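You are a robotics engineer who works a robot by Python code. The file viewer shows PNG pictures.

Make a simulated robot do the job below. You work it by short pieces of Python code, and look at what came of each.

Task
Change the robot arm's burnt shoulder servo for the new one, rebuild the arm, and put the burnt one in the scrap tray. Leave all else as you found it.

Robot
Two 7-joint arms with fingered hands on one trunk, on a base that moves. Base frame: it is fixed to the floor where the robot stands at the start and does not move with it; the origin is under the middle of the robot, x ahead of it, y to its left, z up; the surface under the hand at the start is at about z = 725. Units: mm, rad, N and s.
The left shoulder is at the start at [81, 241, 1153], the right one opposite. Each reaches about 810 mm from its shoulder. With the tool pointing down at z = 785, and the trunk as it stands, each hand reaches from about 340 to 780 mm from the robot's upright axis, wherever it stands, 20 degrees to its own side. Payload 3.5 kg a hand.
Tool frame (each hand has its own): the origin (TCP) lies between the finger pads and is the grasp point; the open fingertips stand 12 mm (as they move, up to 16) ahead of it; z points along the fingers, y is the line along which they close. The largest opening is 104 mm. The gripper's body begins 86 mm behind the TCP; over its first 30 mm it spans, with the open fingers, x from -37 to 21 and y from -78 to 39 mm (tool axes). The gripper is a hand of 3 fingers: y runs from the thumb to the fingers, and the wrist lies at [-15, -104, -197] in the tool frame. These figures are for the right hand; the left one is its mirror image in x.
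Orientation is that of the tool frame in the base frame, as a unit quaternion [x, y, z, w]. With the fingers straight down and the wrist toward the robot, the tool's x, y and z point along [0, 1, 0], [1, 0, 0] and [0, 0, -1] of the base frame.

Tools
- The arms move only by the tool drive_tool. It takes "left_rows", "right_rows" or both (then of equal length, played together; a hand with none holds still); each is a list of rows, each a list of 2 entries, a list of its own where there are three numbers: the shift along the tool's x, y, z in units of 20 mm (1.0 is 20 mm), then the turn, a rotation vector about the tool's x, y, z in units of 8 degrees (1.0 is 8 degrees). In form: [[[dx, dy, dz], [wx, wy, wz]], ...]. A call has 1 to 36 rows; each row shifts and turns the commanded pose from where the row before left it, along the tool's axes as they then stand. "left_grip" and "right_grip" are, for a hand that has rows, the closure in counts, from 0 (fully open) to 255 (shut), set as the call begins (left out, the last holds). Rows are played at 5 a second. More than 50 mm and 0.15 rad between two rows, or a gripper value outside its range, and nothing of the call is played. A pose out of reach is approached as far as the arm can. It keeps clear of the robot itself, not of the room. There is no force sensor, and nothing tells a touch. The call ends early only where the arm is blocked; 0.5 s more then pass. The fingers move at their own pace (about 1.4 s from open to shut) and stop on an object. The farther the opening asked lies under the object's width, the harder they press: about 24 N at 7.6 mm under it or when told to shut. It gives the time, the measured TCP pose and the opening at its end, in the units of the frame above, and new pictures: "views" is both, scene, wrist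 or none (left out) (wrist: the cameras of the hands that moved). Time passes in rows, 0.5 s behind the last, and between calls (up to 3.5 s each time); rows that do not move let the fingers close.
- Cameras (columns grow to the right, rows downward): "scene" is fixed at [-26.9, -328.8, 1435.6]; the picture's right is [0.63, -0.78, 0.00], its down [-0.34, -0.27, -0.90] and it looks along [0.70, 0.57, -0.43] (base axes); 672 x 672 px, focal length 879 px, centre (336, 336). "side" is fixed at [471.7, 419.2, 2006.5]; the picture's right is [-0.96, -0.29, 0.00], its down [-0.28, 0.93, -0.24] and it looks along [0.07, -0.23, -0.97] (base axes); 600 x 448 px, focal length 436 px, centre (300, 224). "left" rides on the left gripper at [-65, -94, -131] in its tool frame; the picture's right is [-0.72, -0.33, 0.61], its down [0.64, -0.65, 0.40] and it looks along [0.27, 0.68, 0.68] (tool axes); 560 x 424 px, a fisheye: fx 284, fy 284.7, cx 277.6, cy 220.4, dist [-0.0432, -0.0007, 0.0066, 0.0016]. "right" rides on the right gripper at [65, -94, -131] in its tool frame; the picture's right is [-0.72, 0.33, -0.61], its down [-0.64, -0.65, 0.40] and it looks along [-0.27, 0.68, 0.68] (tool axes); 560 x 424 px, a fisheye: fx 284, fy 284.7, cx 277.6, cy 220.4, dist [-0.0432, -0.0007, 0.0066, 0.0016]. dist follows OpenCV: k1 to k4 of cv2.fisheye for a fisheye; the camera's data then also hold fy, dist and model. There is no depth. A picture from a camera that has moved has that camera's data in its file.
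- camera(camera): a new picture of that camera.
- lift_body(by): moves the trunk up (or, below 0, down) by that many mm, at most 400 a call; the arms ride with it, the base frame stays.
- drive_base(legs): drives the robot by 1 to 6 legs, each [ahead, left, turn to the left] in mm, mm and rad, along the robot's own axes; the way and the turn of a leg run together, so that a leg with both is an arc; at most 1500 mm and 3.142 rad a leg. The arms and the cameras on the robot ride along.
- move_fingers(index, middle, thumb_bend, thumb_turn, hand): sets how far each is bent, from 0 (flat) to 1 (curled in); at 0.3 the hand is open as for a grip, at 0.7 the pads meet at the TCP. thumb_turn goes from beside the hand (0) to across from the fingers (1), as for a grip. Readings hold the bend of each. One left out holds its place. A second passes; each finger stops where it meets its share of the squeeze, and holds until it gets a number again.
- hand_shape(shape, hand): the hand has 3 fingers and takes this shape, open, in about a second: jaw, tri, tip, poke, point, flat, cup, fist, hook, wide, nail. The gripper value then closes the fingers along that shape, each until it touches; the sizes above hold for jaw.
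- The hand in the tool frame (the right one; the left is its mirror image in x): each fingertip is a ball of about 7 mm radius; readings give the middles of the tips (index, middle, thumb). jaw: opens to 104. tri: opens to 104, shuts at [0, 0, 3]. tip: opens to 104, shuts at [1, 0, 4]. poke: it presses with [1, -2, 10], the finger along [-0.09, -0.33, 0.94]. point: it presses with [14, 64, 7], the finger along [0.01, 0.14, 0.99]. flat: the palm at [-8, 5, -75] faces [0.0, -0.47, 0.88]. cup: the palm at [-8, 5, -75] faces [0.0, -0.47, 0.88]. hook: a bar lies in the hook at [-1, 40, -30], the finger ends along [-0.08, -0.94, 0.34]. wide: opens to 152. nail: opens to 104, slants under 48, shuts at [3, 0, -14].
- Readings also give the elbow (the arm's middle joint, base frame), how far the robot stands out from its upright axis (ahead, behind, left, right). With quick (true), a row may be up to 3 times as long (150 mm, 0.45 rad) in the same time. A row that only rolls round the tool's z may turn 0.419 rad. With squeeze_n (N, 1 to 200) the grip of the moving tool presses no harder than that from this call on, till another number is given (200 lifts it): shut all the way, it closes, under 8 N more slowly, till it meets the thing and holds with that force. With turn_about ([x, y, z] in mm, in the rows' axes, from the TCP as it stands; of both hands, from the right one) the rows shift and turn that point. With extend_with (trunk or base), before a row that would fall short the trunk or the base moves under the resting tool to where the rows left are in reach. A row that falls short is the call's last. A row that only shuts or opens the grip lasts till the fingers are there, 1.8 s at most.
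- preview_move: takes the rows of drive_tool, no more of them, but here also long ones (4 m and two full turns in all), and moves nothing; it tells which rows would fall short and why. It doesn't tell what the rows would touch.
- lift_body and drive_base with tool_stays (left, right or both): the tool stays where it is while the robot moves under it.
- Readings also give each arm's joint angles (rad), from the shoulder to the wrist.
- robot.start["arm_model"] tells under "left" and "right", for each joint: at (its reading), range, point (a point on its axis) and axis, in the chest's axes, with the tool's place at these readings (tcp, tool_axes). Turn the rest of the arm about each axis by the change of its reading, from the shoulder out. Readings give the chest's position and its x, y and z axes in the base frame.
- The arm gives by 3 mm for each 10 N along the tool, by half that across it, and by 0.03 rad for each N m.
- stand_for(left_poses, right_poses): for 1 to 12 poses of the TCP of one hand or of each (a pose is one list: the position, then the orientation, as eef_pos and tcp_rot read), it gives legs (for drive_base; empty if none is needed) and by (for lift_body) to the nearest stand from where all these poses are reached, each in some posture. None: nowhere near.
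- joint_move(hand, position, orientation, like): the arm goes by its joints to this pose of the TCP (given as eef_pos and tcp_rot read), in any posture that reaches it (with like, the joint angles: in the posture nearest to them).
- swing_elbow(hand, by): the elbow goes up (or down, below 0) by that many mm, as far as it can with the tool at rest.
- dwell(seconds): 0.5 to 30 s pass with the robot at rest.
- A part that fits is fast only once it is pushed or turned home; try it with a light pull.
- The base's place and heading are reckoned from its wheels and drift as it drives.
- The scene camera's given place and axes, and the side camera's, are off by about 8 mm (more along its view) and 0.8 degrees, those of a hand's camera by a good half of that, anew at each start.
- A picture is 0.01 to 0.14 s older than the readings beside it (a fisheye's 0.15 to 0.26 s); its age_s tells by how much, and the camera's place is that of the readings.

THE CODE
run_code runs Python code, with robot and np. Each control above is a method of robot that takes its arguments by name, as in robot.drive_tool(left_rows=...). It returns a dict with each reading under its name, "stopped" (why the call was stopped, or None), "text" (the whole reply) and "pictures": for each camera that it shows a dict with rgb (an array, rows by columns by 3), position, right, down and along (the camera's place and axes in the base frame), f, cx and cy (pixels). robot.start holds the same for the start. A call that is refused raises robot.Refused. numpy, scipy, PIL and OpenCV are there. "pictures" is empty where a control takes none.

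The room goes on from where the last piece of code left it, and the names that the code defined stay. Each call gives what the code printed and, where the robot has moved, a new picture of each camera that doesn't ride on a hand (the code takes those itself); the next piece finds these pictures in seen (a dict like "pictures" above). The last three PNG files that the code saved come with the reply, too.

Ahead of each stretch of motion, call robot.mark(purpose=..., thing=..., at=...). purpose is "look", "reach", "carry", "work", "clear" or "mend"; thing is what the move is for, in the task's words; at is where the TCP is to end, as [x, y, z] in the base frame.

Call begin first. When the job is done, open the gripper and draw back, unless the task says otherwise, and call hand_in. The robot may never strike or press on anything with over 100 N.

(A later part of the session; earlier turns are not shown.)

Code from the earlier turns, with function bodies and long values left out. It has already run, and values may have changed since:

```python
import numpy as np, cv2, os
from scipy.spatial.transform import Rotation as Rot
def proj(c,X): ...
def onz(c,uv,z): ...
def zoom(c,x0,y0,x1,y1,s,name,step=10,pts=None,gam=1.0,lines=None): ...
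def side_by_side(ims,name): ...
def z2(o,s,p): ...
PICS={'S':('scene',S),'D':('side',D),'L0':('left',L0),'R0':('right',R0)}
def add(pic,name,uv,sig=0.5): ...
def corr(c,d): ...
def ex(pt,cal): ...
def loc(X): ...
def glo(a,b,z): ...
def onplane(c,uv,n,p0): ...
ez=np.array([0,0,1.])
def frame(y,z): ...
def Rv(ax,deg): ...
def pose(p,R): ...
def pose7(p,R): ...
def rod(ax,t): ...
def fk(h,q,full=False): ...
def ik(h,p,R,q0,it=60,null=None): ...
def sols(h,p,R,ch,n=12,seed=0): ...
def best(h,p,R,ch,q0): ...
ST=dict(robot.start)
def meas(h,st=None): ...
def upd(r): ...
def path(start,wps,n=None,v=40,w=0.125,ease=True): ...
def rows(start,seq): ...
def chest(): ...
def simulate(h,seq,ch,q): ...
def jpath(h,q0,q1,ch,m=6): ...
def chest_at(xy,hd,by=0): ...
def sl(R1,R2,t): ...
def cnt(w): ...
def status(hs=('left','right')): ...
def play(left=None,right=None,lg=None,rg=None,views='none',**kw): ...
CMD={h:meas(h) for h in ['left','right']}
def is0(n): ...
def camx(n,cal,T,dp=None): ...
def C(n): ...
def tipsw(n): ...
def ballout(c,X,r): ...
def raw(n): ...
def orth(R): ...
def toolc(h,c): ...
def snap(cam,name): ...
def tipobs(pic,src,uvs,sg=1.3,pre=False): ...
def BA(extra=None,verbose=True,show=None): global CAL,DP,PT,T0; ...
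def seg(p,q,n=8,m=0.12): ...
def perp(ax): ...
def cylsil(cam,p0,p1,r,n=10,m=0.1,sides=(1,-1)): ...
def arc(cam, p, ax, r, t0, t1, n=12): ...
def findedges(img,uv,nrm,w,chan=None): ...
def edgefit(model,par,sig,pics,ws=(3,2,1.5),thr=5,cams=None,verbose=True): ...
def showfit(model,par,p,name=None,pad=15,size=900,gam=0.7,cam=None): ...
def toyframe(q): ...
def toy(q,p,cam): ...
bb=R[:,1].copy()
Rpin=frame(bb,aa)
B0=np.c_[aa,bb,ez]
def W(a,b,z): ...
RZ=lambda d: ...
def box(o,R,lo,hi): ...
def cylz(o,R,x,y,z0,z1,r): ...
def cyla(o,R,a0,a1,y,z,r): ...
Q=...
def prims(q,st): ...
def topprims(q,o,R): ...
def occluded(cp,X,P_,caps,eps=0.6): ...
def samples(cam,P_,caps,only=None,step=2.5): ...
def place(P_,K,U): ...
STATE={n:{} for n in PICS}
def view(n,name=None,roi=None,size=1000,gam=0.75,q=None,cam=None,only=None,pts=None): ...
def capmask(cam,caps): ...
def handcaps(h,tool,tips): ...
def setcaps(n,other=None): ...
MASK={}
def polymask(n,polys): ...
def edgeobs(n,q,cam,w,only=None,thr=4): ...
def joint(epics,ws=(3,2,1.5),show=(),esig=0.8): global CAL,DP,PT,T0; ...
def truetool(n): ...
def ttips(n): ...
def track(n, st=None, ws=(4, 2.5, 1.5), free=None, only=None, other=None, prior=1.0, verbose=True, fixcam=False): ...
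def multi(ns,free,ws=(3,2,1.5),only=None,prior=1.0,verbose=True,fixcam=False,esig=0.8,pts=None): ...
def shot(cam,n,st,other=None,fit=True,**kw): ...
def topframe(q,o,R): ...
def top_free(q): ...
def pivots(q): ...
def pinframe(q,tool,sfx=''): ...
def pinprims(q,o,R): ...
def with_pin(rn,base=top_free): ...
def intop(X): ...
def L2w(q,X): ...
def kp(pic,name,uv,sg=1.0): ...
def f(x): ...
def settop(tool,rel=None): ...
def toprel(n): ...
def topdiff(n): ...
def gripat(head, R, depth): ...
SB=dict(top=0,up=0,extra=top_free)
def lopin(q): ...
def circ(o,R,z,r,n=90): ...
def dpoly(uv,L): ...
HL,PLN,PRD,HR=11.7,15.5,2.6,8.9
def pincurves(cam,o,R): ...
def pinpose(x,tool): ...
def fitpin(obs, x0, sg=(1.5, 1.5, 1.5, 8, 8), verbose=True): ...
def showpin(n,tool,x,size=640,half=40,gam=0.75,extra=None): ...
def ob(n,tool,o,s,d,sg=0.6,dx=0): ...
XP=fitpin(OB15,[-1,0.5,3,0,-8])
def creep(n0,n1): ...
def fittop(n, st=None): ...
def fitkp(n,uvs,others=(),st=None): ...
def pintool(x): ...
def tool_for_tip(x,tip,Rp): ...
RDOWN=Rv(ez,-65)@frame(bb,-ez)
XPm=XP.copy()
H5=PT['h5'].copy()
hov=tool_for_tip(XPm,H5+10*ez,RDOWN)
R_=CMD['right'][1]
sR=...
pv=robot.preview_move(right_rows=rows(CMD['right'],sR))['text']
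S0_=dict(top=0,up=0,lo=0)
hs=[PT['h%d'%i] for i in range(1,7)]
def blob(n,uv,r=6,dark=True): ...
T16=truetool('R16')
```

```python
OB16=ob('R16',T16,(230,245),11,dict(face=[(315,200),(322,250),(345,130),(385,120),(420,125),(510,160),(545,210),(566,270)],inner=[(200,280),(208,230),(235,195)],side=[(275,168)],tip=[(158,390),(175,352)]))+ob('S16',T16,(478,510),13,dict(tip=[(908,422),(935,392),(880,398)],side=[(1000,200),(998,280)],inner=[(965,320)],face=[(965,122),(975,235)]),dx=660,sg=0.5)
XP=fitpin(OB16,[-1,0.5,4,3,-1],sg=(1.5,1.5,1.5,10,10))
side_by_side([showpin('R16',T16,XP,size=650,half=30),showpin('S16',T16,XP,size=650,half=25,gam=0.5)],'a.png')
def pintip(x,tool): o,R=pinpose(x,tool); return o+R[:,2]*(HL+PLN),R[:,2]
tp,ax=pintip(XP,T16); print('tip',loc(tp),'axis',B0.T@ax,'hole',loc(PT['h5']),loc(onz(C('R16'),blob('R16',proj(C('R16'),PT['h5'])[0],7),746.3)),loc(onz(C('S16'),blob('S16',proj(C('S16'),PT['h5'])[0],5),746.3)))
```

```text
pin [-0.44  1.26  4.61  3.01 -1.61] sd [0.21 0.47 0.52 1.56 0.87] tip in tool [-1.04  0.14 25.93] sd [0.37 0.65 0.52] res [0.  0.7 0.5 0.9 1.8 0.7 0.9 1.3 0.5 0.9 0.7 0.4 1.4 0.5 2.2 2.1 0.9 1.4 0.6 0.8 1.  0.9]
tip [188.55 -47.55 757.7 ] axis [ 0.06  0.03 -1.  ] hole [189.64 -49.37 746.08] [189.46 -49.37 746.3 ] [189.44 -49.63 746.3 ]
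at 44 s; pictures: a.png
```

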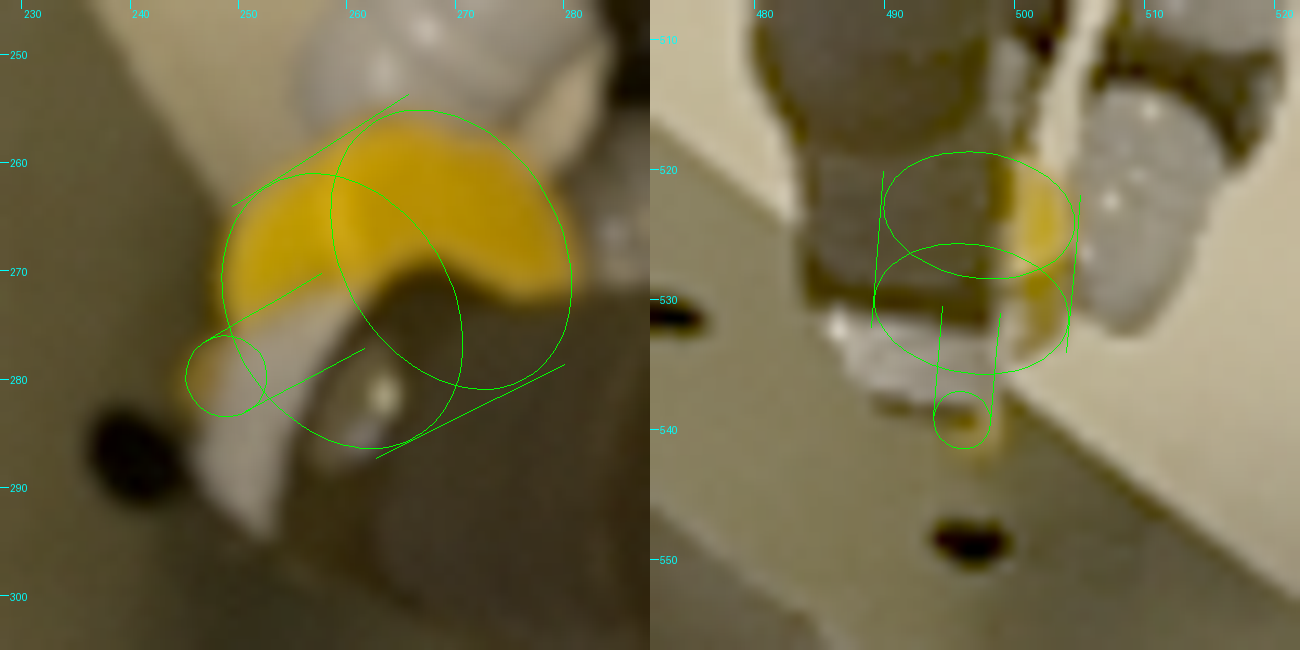

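```python
def rel(h,d,R=None,n=None,hold=1,v=20):
    p,R0_=CMD[h]; tgt=(p+B0@np.array(d,float),R0_ if R is None else R); return path(CMD[h],[tgt],n=n,v=v)+[tgt]*hold
r=play(right=rel('right',(0.7,-1.3,-8.5),n=2))
shot('right','R17',S0_); shot('scene','S17',S0_,other=['R17'],fit=False); T17=truetool('R17')
tp,ax=pintip(XP,T17); print('tip',loc(tp))
side_by_side([showpin('R17',T17,XP,size=650,half=30),showpin('S17',T17,XP,size=650,half=25,gam=0.5)],'a.png')
side_by_side([zoom(C('R17'),230,245,290,305,11,None,gam=0.8),zoom(C('S17'),478,515,522,565,13,None,gam=0.5)],'b.png')
```

```text
t 44.5 stopped None
right loc [186.51 -48.5  775.  ] err(loc) [-0.64  1.99  2.25] rot err deg [-0.08 -0.26 -0.02] w 7.0 tips [[6.2, 12.5, 4.1], [-11.2, 8.0, 4.1], [-0.6, -10.7, 2.9]] q [0.955, 0.859, -1.653, 1.283, 0.222, -0.278, 1.306] el [ -82. -255. 1143.]
R17 tool(cam) [186.58 -48.27 775.78] minus cmd [-0.57  2.22  3.03] rot [ 0.05 -0.12  0.13] minus reading [0.07 0.23 0.78]
R17 TCP [184.78 -49.96 777.48] -cmd [-2.37  0.53  4.73] rot-cmd(loc) [ 0.08 -0.17 -0.06] dp [ 0.64  0.81 -2.58] sd [0.31 0.39 0.19] n 191
{} median res 0.21 px
tip [187.77 -48.87 751.73]
at 45 s; pictures: scene, side, a.png, b.png
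```

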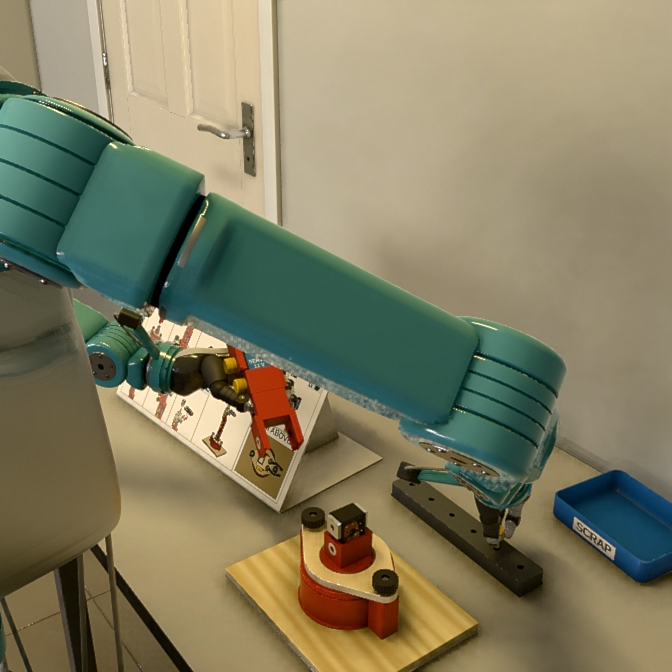

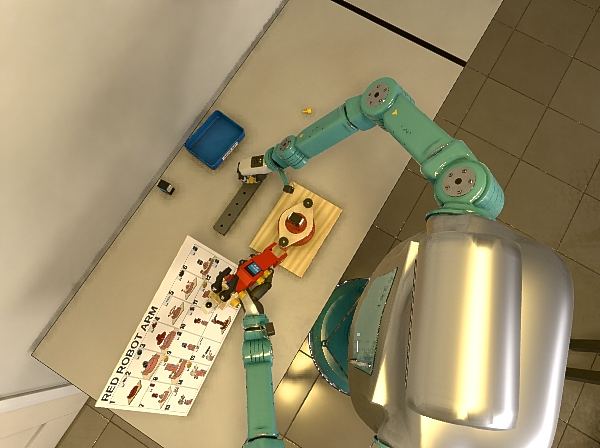

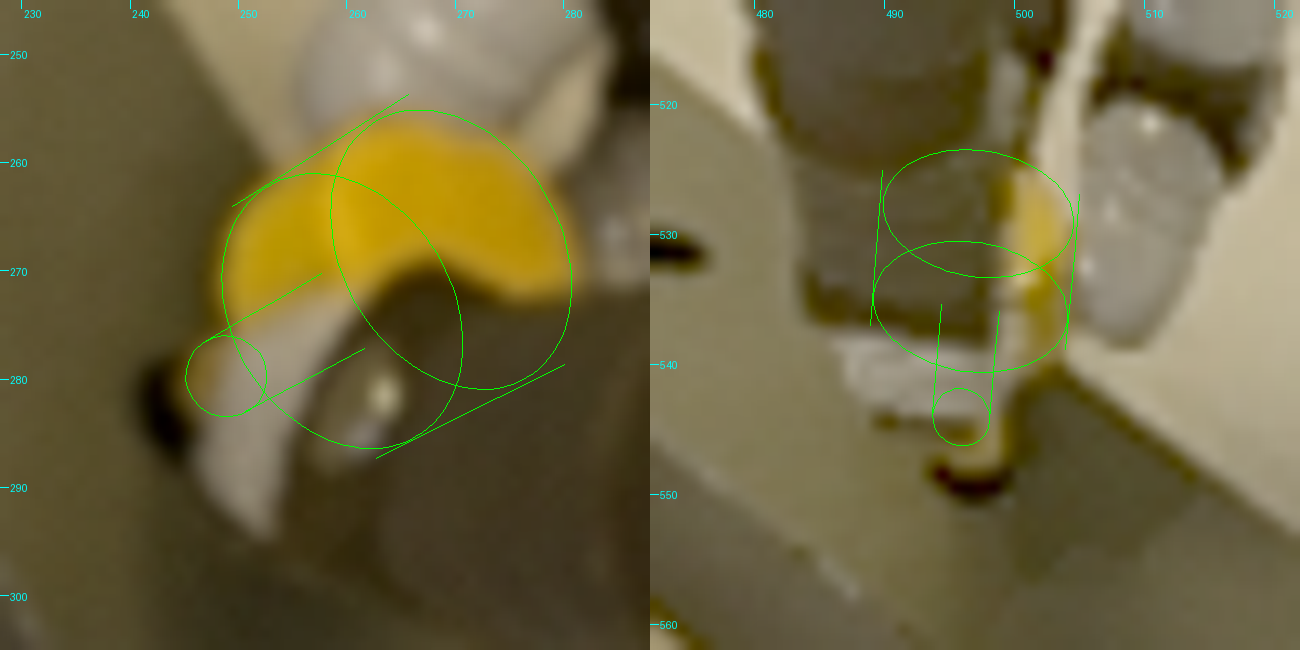

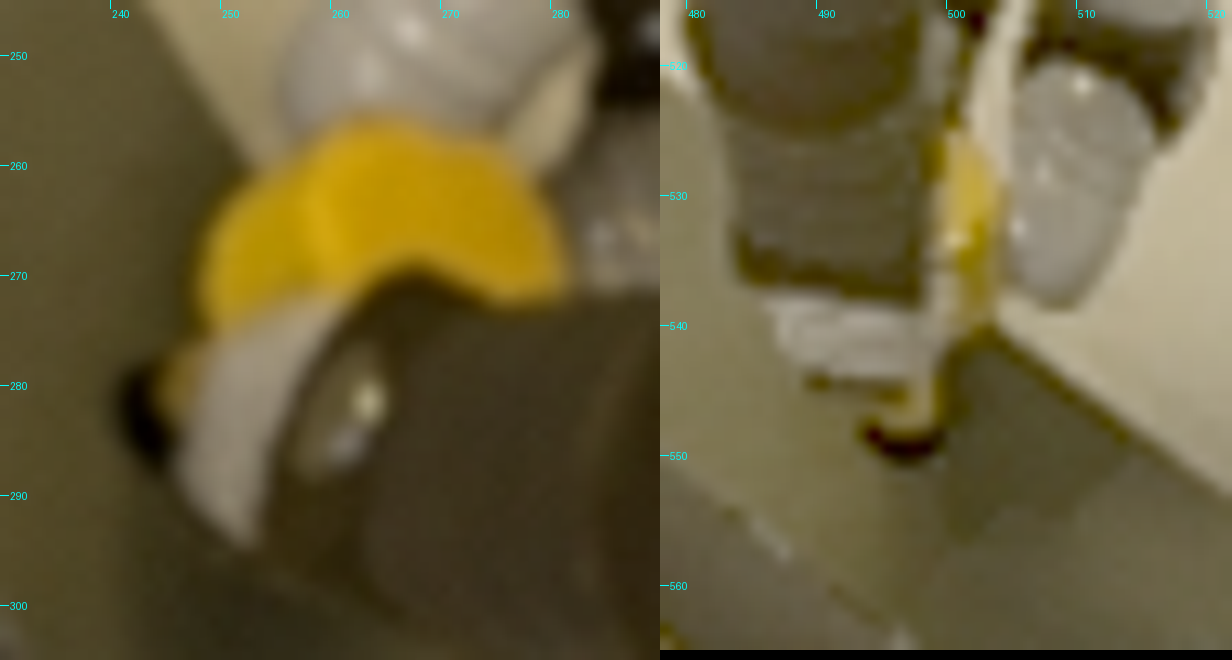

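```python
def settle(): upd(robot.dwell(seconds=0.5))
r=play(right=rel('right',(0.2,0,-9),n=4,hold=0)); settle()
shot('right','R18',S0_); shot('scene','S18',S0_,other=['R18'],fit=False); T18=truetool('R18')
tp,ax=pintip(XP,T18); print('tip',loc(tp))
side_by_side([showpin('R18',T18,XP,size=650,half=30),showpin('S18',T18,XP,size=650,half=25,gam=0.5)],'a.png')
```

```text
t 45.6 stopped None
right loc [188.09 -49.85 765.2 ] err(loc) [0.74 0.64 1.45] rot err deg [-0.07 -0.26 -0.09] w 5.7 tips [[6.2, 12.5, 4.1], [-11.1, 6.5, 4.4], [-1.0, -11.5, 3.1]] q [0.93, 0.834, -1.635, 1.237, 0.206, -0.257, 1.309] el [ -84. -248. 1136.]
R18 tool(cam) [188.38 -49.83 764.69] minus cmd [1.03 0.66 0.93] rot [-0.05 -0.14  0.01] minus reading [ 0.31 -0.08 -0.61]
R18 TCP [186.88 -49.47 765.51] -cmd [-0.48  1.02  1.76] rot-cmd(loc) [ 0.05 -0.19 -0.11] dp [-0.67 -0.31 -1.66] sd [0.29 0.38 0.18] n 180
{} median res 0.23 px
tip [189.87 -48.4  739.76]
at 46 s; pictures: scene, side, a.png
```

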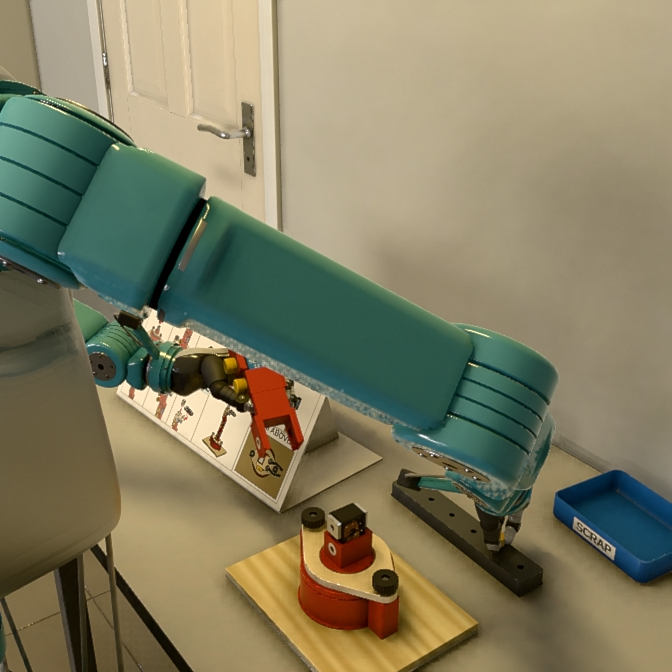

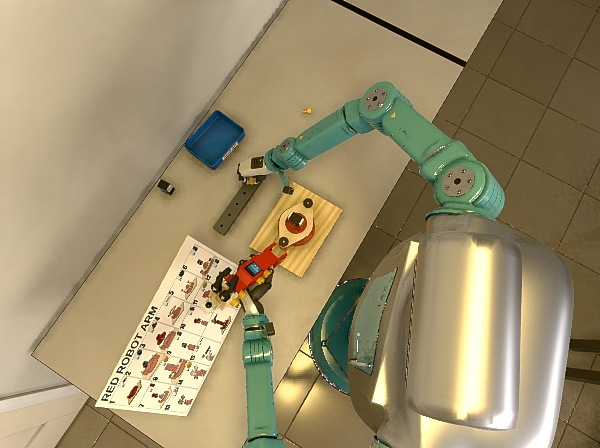

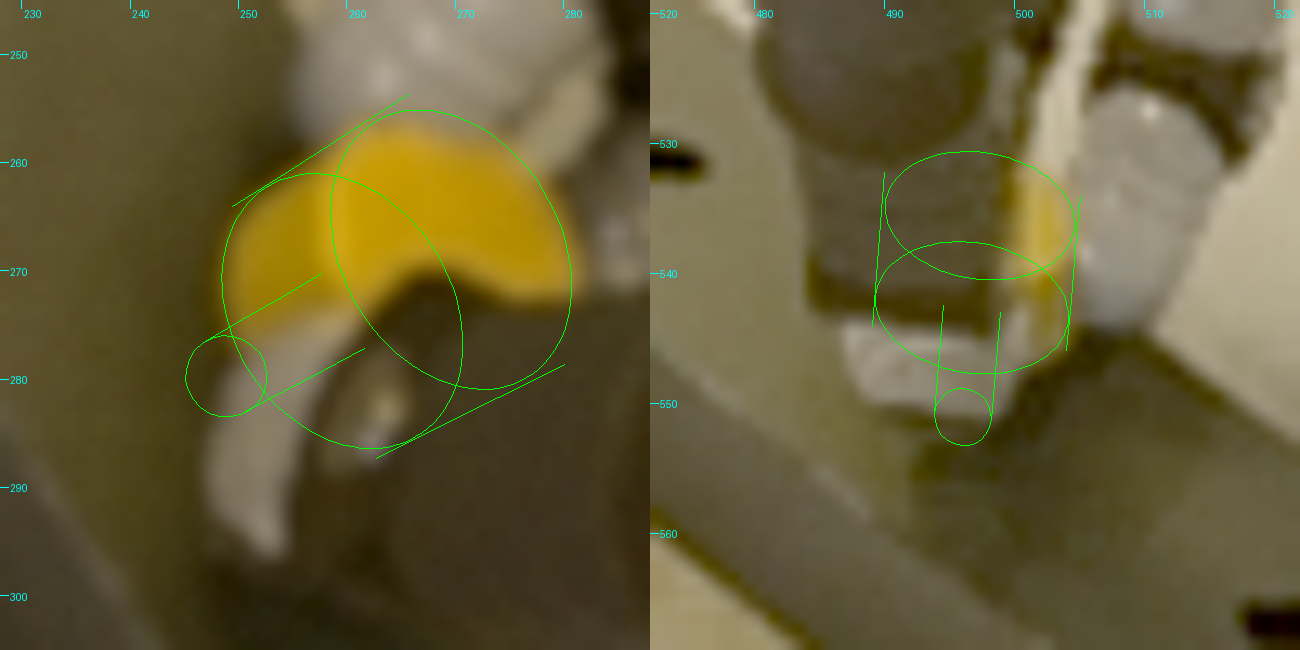

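```python
r=play(right=rel('right',(0,-0.3,-5.5),n=2,hold=0))
robot.mark(purpose="clear",thing="lower shoulder pin",at=list(map(float,CMD['right'][0])))
r=play(right=[CMD['right']],rg=cnt(40))
shot('scene','S19',S0_,fit=False); shot('right','R19',S0_)
side_by_side([zoom(C('S19'),315,490,385,570,9,None,gam=0.6),zoom(C('R16'),255,95,315,150,11,None,gam=0.6)],'a.png')
side_by_side([zoom(C('R19'),220,230,310,320,7,None),zoom(C('S19'),475,515,530,570,11,None,gam=0.6)],'b.png')
```

```text
t 47.0 stopped None
right loc [188.05 -50.48 760.1 ] err(loc) [0.7  0.31 1.85] rot err deg [-0.07 -0.26 -0.09] w 5.7 tips [[6.2, 12.5, 4.1], [-11.1, 6.5, 4.4], [-1.0, -11.5, 3.1]] q [0.915, 0.824, -1.623, 1.215, 0.194, -0.244, 1.311] el [ -86. -249. 1131.]
t 48.6 stopped None
right loc [188.07 -50.58 760.  ] err(loc) [0.72 0.21 1.75] rot err deg [-0.07 -0.26 -0.09] w 41.4 tips [[6.3, 27.0, 3.7], [-12.4, 26.5, 4.3], [0.1, -28.9, 3.3]] q [0.915, 0.824, -1.621, 1.215, 0.194, -0.246, 1.311] el [ -86. -249. 1131.]
R19 tool(cam) [187.38 -49.66 760.33] minus cmd [0.03 1.13 2.08] rot [ 0.01 -0.08  0.  ] minus reading [-0.69  0.92  0.33]
R19 TCP [186.82 -50.32 760.29] -cmd [-0.53  0.47  2.03] rot-cmd(loc) [ 0.09 -0.2  -0.11] dp [-0.35  0.82 -0.52] sd [0.28 0.38 0.18] n 177
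{} median res 0.24 px
at 49 s; pictures: scene, side, a.png, b.png
```

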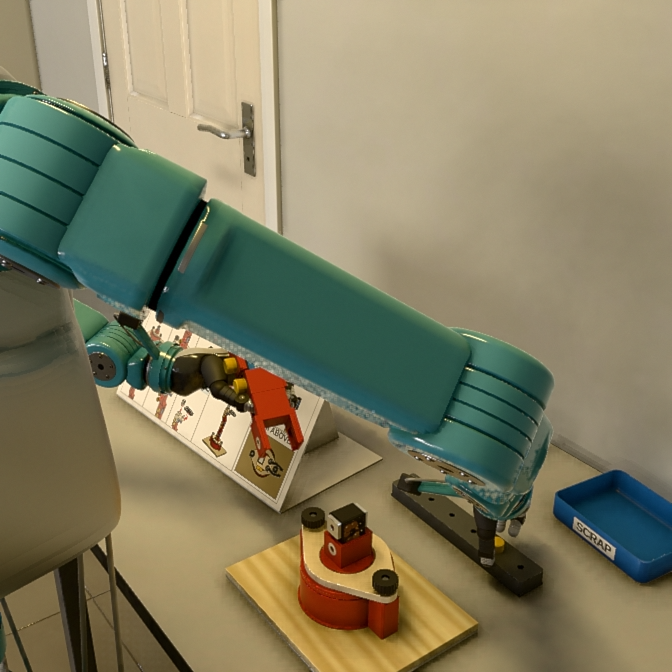

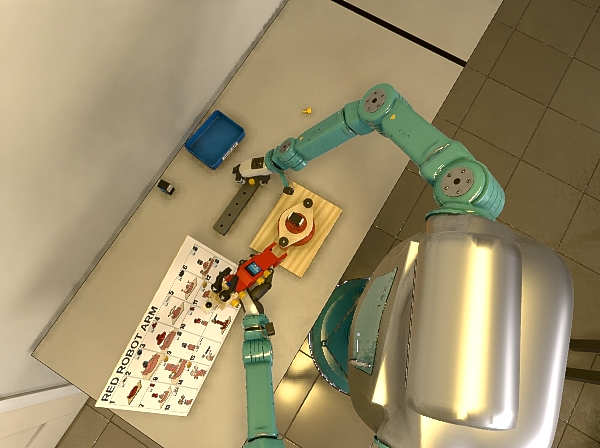

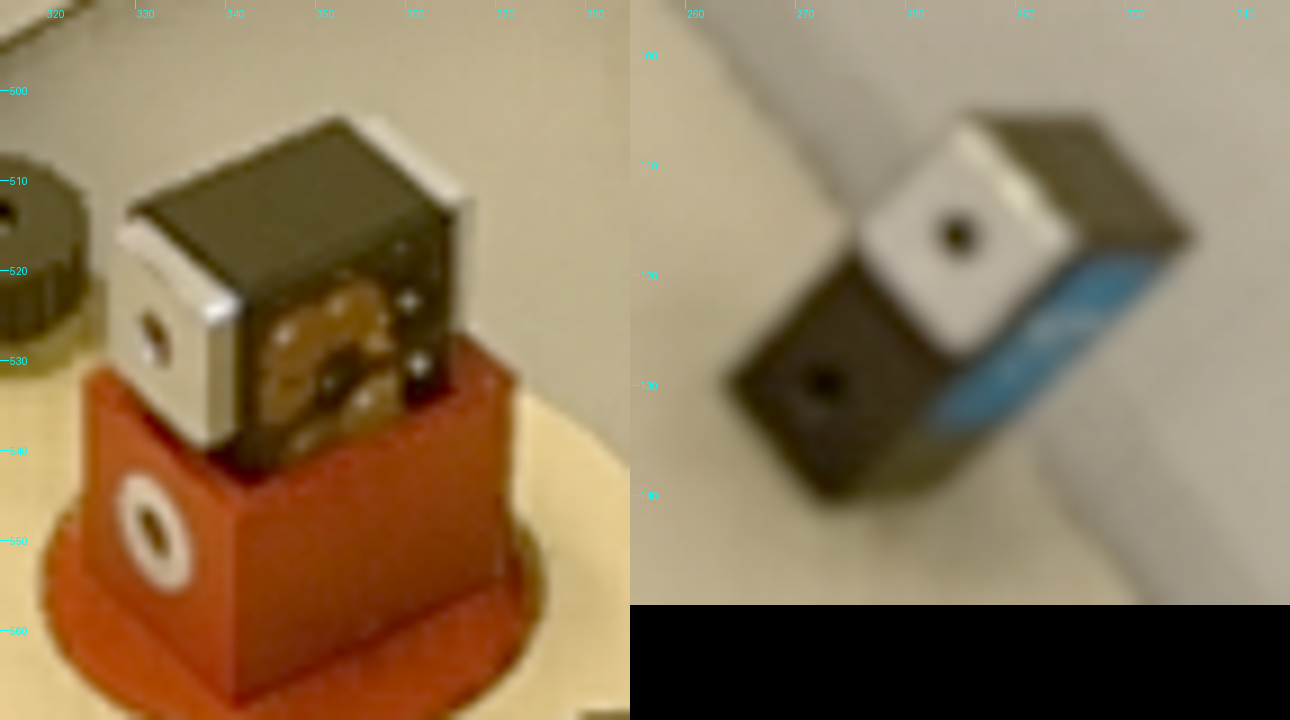

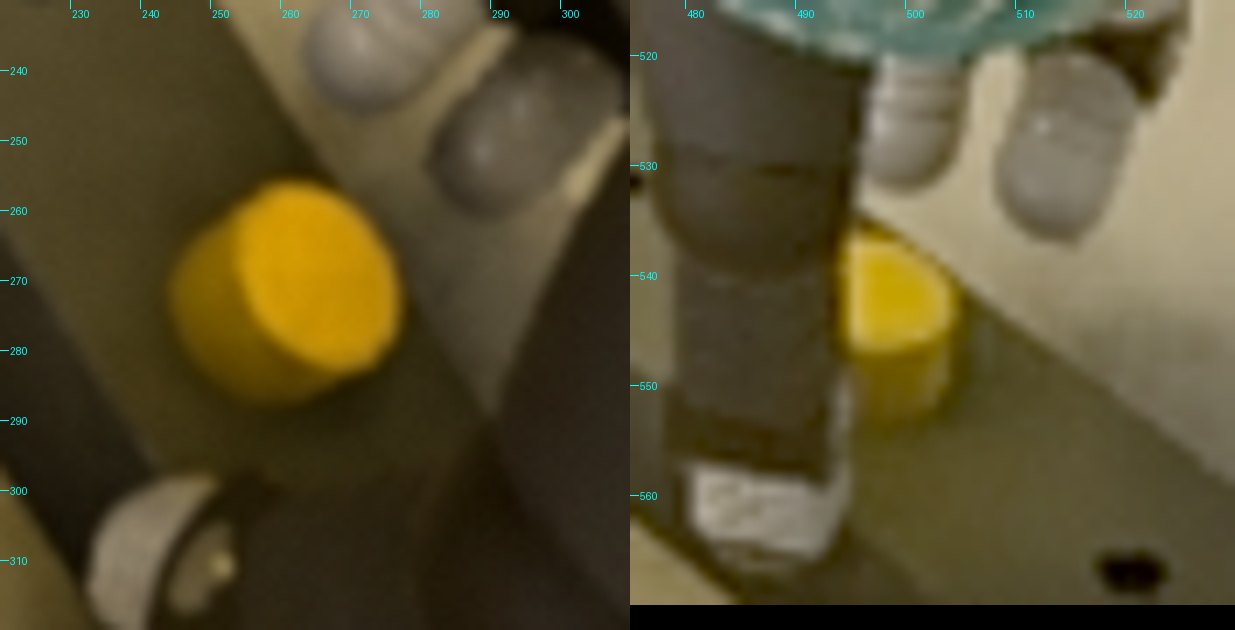

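```python
Q.update(ea=15.2,eb=11.7,eh=50,ez0=804,hw=10,ht=3.5,hz0=29,hz1=49,oa=0,ob=0,oyaw=0)
def servoprims(q,o,R,t=''):
    return {'sv'+t:box(o,R,(-q['ea'],-q['eb'],0),(q['ea'],q['eb'],q['eh'])),
            'hn'+t:box(o,R,(-q['ea']-q['ht'],-q['hw'],q['hz0']),(-q['ea'],q['hw'],q['hz1'])),
            'hf'+t:box(o,R,(q['ea'],-q['hw'],q['hz0']),(q['ea']+q['ht'],q['hw'],q['hz1']))}
def old_in(q): return servoprims(q,W(q['a0']+q['oa'],q['b0']+q['ob'],q['ez0']),B0@RZ(q['yaw']+q['oyaw']))
def new_tab(q): return servoprims(q,W(q['va'],q['vb'],q['zb']-q['bt']),B0@RZ(q['vyaw']),'N')
SS=dict(top=0,up=0,lo=0,servo=0,new=0,extra=lambda q:{**old_in(q),**new_tab(q)})
for n in ['S19','R16','R15','L10']: STATE[n]=dict(SS)
STATE['R10']=dict(SS,lo=1); STATE['L10']=dict(SS,lo=1); STATE['S']=dict(new=0,extra=new_tab)
polymask('L10',[[(0,0),(330,0),(330,365),(270,365),(240,345),(200,330),(130,290),(0,424)]])
polymask('R10',[[(215,350),(300,280),(400,280),(400,400),(225,400)]])
MASK['S19']=MASK['S16'].copy(); cv2.fillPoly(MASK['S19'],[np.array([(470,480),(530,480),(530,570),(470,570)])],1)
multi(['S19','R10','L10','R16','S'],dict(ea=1,eb=1,eh=1.5,ez0=2,hw=1.5,ht=1,hz0=2,hz1=1.5,oa=.4,ob=.4,oyaw=1,va=1,vb=1,vyaw=2),ws=(2,1.5,1.2),verbose=False)
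print({k:round(Q[k],2) for k in 'ea eb eh ez0 hw ht hz0 hz1 oa ob oyaw va vb vyaw'.split()})
side_by_side([view('S19',None,roi=(315,490,385,570),size=600,gam=0.6),view('R16',None,roi=(255,95,315,150),size=500),view('R10',None,roi=(150,250,240,330),size=600)],'a.png')
RS=Rv(bb,45)@Rpin
GS=W(Q['a0']-3.5,Q['b0']+0.4,844)
CMD['right']=(truetool('R19')[0],CMD['right'][1])
R_=CMD['right'][1]
sR=path(CMD['right'],[(W(180,-48,795),sl(R_,RS,0.03)),(W(95,-22,865),sl(R_,RS,0.55)),(W(10,1,880),RS),(GS+W(2,0,8)-W(0,0,0),RS)],v=36,w=0.125)
simulate('right',sR,chest(),ST['right_joint angles'])
pv=robot.preview_move(right_rows=rows(CMD['right'],sR))['text']; print(pv)
```

```text
{'ea': np.float64(15.71), 'eb': np.float64(11.65), 'eh': np.float64(50.52), 'ez0': np.float64(803.19), 'hw': np.float64(9.85), 'ht': np.float64(3.6), 'hz0': np.float64(29.73), 'hz1': np.float64(49.98), 'oa': np.float64(-0.46), 'ob': np.float64(-0.26), 'oyaw': np.float64(-0.87), 'va': np.float64(401.19), 'vb': np.float64(97.37), 'vyaw': np.float64(4.78)}
0 [185. -50. 770.] [ 0.92  0.85 -1.61  1.26  0.24 -0.27  1.25] e0 el [ -86. -253. 1137.] wr [  80. -122.  953.]
1 [180. -48. 794.] [ 0.94  0.91 -1.59  1.39  0.27 -0.33  1.19] e0 el [ -89. -268. 1150.] wr [  74. -120.  977.]
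2 [171. -45. 812.] [ 0.92  0.97 -1.55  1.51  0.22 -0.38  1.11] e0 el [ -98. -282. 1156.] wr [  60. -118.  992.]
3 [158. -41. 828.] [ 0.88  1.02 -1.51  1.62  0.16 -0.42  1.04] e0 el [-107. -294. 1160.] wr [  44. -115. 1005.]
4 [143. -36. 841.] [ 0.85  1.06 -1.47  1.73  0.1  -0.45  0.97] e0 el [-116. -304. 1164.] wr [  25. -113. 1015.]
5 [127. -31. 851.] [ 0.8   1.1  -1.44  1.82  0.03 -0.48  0.91] e0 el [-124. -312. 1166.] wr [   6. -110. 1022.]
6 [111. -27. 859.] [ 0.76  1.12 -1.42  1.9  -0.04 -0.51  0.84] e0 el [-133. -319. 1167.] wr [ -13. -108. 1027.]
7 [ 95. -22. 865.] [ 0.71  1.15 -1.4   1.97 -0.11 -0.52  0.78] e0 el [-140. -324. 1168.] wr [ -31. -106. 1030.]
8 [ 78. -17. 870.] [ 0.67  1.16 -1.39  2.03 -0.18 -0.53  0.71] e0 el [-147. -329. 1167.] wr [ -49. -105. 1031.]
9 [ 61. -11. 874.] [ 0.62  1.18 -1.38  2.09 -0.25 -0.55  0.64] e0 el [-153. -333. 1167.] wr [ -67. -103. 1032.]
10 [ 43.  -6. 877.] [ 0.58  1.19 -1.37  2.14 -0.31 -0.56  0.56] e0 el [-160. -336. 1167.] wr [ -86. -102. 1033.]
11 [ 27.  -2. 879.] [ 0.53  1.2  -1.37  2.18 -0.38 -0.56  0.48] e0 el [-166. -339. 1166.] wr [-103. -102. 1032.]
12 [ 12.   1. 880.] [ 0.49  1.21 -1.37  2.21 -0.44 -0.56  0.4 ] e0 el [-171. -342. 1166.] wr [-117. -103. 1030.]
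13 [  2.   2. 862.] [ 0.41  1.18 -1.34  2.17 -0.52 -0.55  0.42] e0 el [-178. -339. 1153.] wr [-127. -103. 1012.]
14 [ -1.   2. 852.] [ 0.37  1.16 -1.31  2.14 -0.56 -0.53  0.43] e0 el [-182. -337. 1146.] wr [-130. -103. 1002.]
every row is in reach
right fingertips at the last pose, as now bent (base frame): [[578.0, 157.0, 845.0], [591.0, 154.0, 858.0], [568.0, 102.0, 850.0]]
at 49 s; pictures: scene, side, a.png
```

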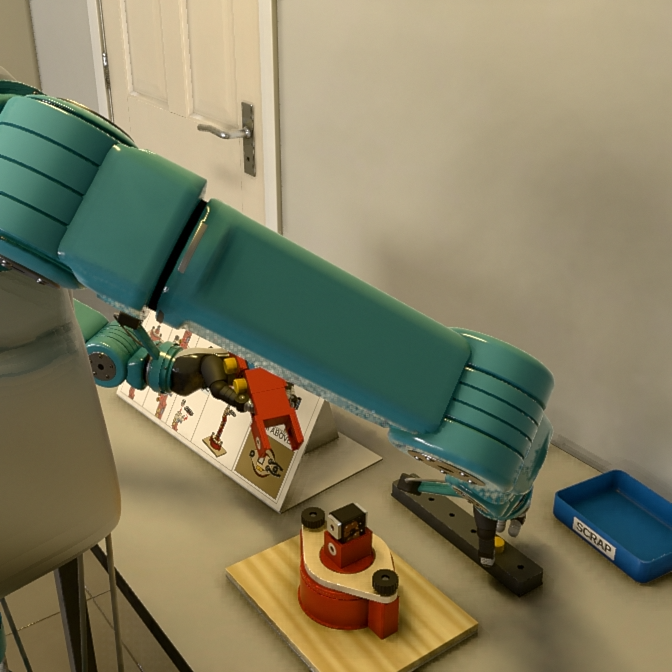

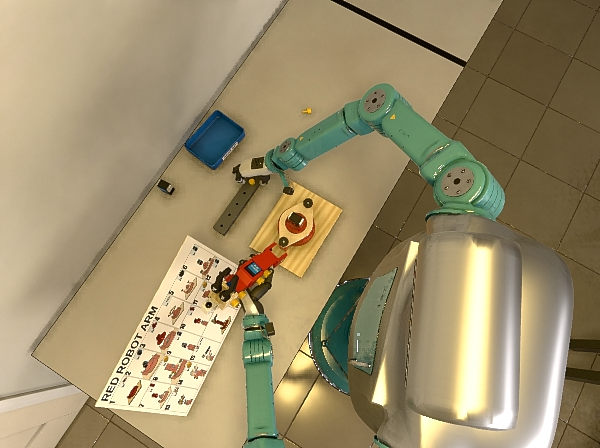

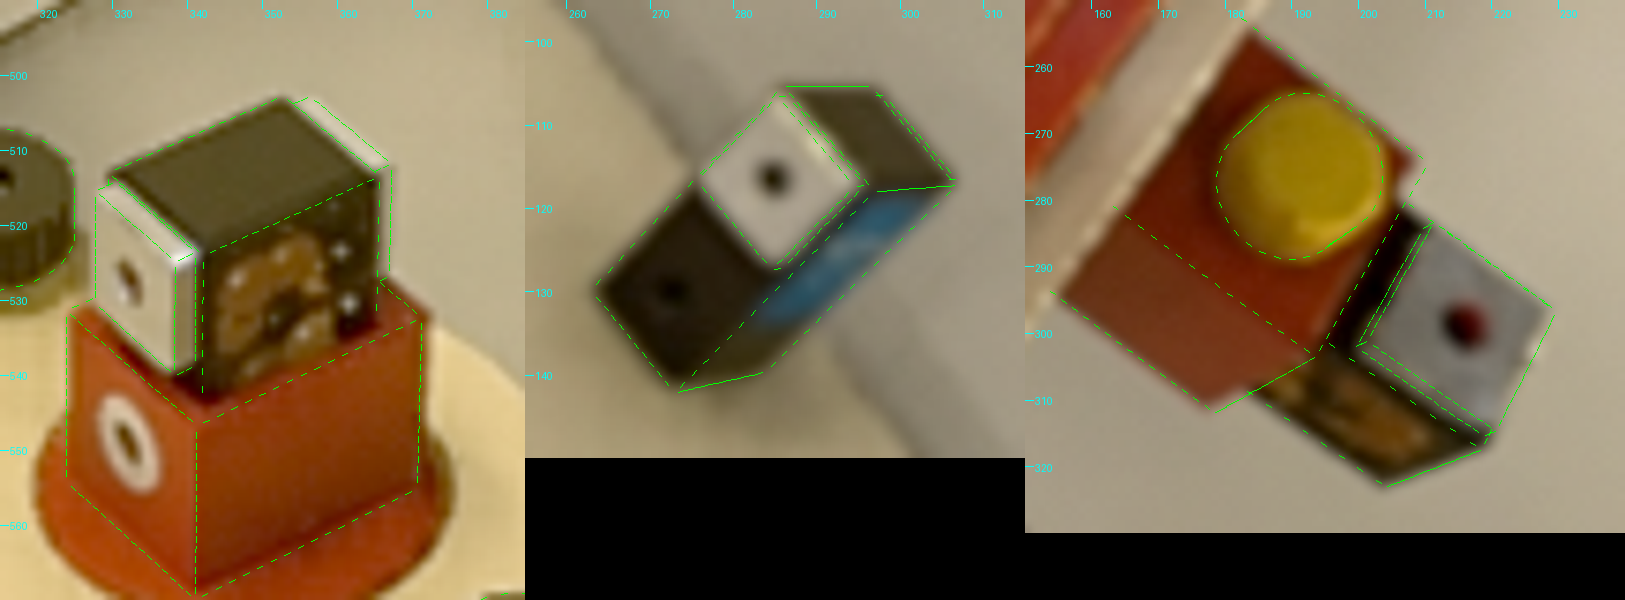

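```python
robot.mark(purpose="reach",thing="burnt shoulder servo",at=list(map(float,GS)))
sR=path(CMD['right'],[(W(180,-48,795),sl(R_,RS,0.03)),(W(95,-22,865),sl(R_,RS,0.55)),(W(10,1,880),RS),(GS,RS)],v=36,w=0.125)
r=play(right=sR); settle()
shot('right','R20',SS); shot('scene','S20',SS,other=['R20'],fit=False); shot('left','L20',SB,fit=False); creep('L16','L20')
print([loc(x) for x in ttips('R20')])
side_by_side([view('R20',None,roi=(160,180,340,360),size=800),zoom(C('L20'),290,280,410,400,6.5,None,gam=0.8)],'a.png')
```

```text
t 52.0 stopped None
right loc [ -2.71   2.25 843.9 ] err(loc) [ 0.15  0.66 -0.1 ] rot err deg [ 0.25 -0.09 -0.02] w 41.6 tips [[6.3, 27.0, 3.7], [-12.4, 26.5, 4.3], [0.4, -28.2, 3.2]] q [0.819, 1.134, -1.866, 2.119, -0.742, -0.658, 0.756] el [-139. -322. 1164.]
R20 tool(cam) [ -3.5    1.86 843.35] minus cmd [-0.64  0.28 -0.65] rot [ 0.27 -0.03 -0.01] minus reading [-0.89 -0.41 -0.35]
R20 TCP [ -3.79   2.56 842.17] -cmd [-0.93  0.98 -1.83] rot-cmd(loc) [0.36 0.06 0.05] dp [-1.07 -0.67  0.58] sd [0.13 0.12 0.13] n 511
{} median res 0.27 px
L20 tool(cam) [  0.42 150.82 917.08] minus cmd [ 0.42  0.82 -0.92] rot [-0.35  0.18  0.27] minus reading [ 0.13 -0.27 -0.72]
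upper arm in the left picture, shift L16 -> L20 [(0.9, -0.4, 1.0), (-0.2, 0.0, 0.97), (-0.7, 0.9, 0.98)]
[array([ -5.66,  29.61, 835.27]), array([  8.  ,  29.04, 848.05]), array([ -1.79, -25.62, 839.44])]
at 53 s; pictures: scene, side, a.png
```

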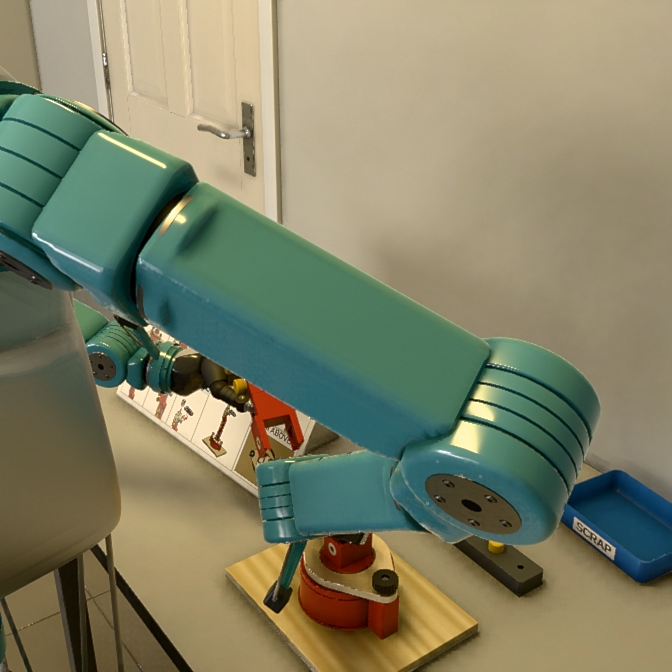

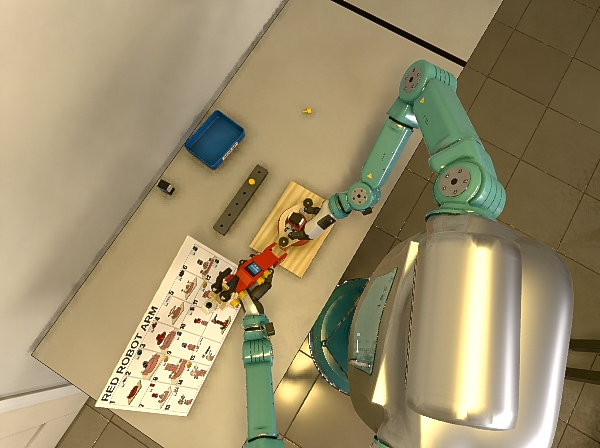

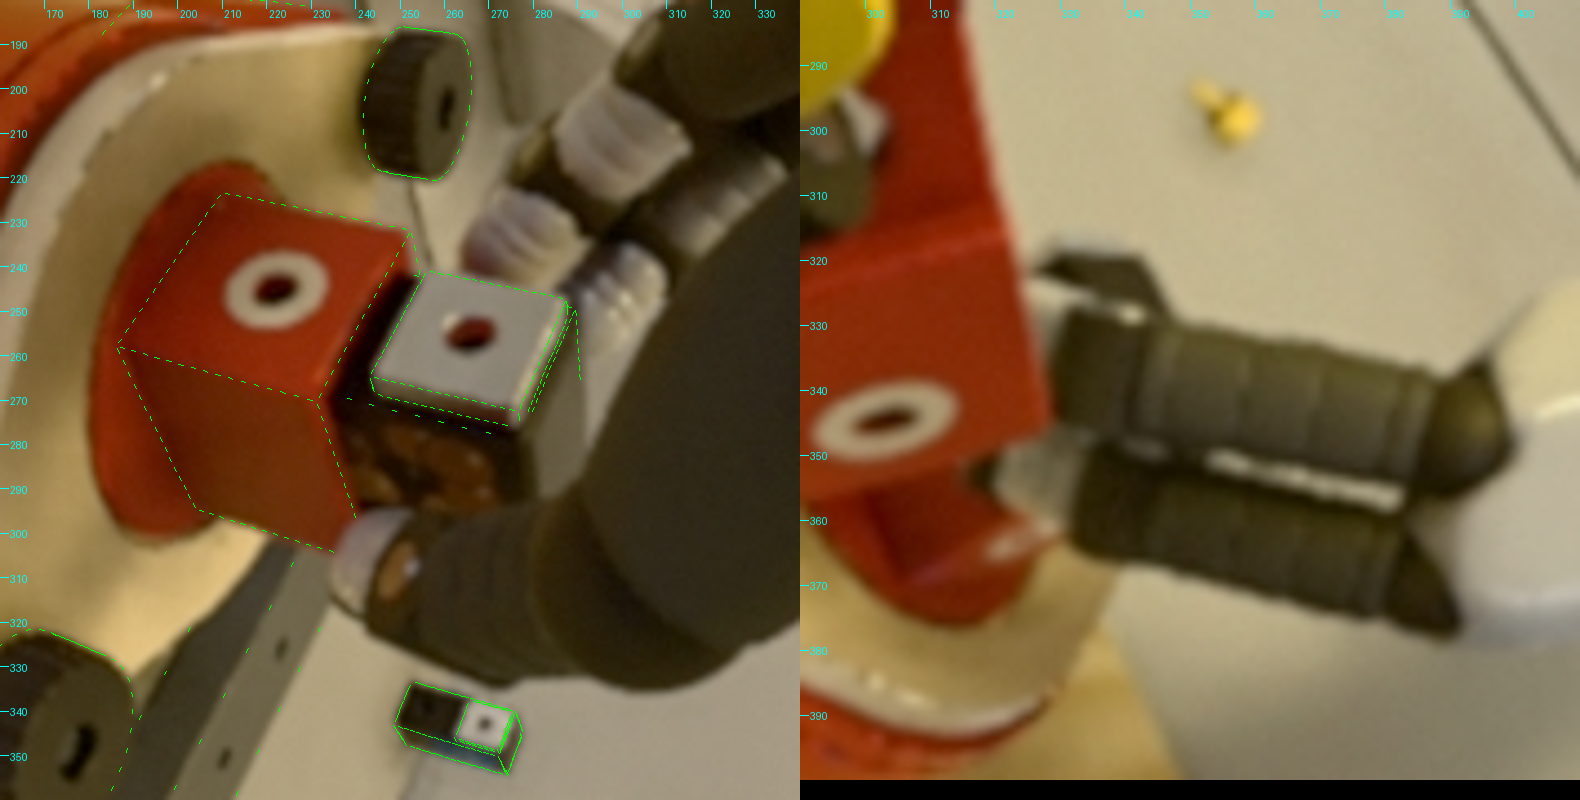

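```python
r=play(right=rel('right',(0.5,-1.2,1.8),n=1,hold=0))
r=play(right=[CMD['right']],rg=255,squeeze_n=10)
robot.mark(purpose="carry",thing="burnt shoulder servo",at=list(map(float,W(262,-150,768))))
p0=CMD['right'][0]
r=play(right=[(p0+d*ez,RS) for d in (2,6,13,21,29,35,37)]); settle()
for k in ['sa_','sb_','sz_','sra','srb','srz']: Q[k]=0.
def servoframe(q): 
    R=B0@RZ(q['yaw'])@Rot.from_rotvec(np.radians([q['sra'],q['srb'],q['srz']])).as_matrix(); c=W(q['a0']+q['sa_'],q['b0']+q['sb_'],q['ez0']+q['sz_']); return c,R
def servo_free(q): return servoprims(q,*servoframe(q))
SF=dict(top=0,up=0,lo=0,servo=0,new=0,extra=lambda q:{**servo_free(q),**new_tab(q)})
FS=dict(sa_=2,sb_=2,sz_=2,sra=3,srb=3,srz=3)
Q['sz_']=36.5
shot('right','R21',SF,free=FS,ws=(5,3,2,1.5))
view('R21','a.png',roi=(120,170,340,360),size=1100)
```

```text
t 53.4 stopped None
right loc [ -1.41   0.41 844.9 ] err(loc) [ 0.95  0.02 -0.9 ] rot err deg [ 0.27  0.05 -0.01] w 41.6 tips [[6.3, 27.0, 3.7], [-12.4, 26.5, 4.3], [0.4, -28.2, 3.2]] q [0.824, 1.143, -1.864, 2.124, -0.737, -0.649, 0.752] el [-139. -323. 1171.]
t 55.0 stopped None
right loc [ -0.88   0.34 844.6 ] err(loc) [ 1.48 -0.05 -1.2 ] rot err deg [0.33 0.05 0.14] w 19.8 tips [[5.4, 14.3, 4.1], [-10.8, 14.8, 3.6], [-0.7, -18.8, 2.5]] q [0.824, 1.141, -1.864, 2.124, -0.735, -0.651, 0.752] el [-138. -324. 1166.]
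t 56.7 stopped None
right loc [ -0.12   0.23 882.3 ] err(loc) [ 2.23 -0.16 -0.5 ] rot err deg [ 0.16  0.07 -0.05] w 19.2 tips [[5.4, 14.3, 4.1], [-10.8, 14.8, 3.6], [-0.7, -18.8, 2.5]] q [0.93, 1.213, -1.904, 2.253, -0.611, -0.665, 0.654] el [-139. -335. 1189.]
R21 tool(cam) [ -1.36   1.4  881.48] minus cmd [ 1.    1.01 -1.32] rot [ 0.22  0.08 -0.06] minus reading [-1.58  1.29 -0.72]
R21 TCP [ -2.64   1.15 881.03] -cmd [-0.29  0.76 -1.77] rot-cmd(loc) [ 0.23 -0.03  0.02] dp [-1.12 -0.79 -0.93] sd [0.2  0.17 0.17] n 539
{'sa_': '1.24±0.45', 'sb_': '-0.19±0.37', 'sz_': '34.49±0.34', 'sra': '-1.56±0.48', 'srb': '2.27±0.44', 'srz': '-5.49±0.54'} median res 0.30 px
at 57 s; pictures: scene, side, a.png
```

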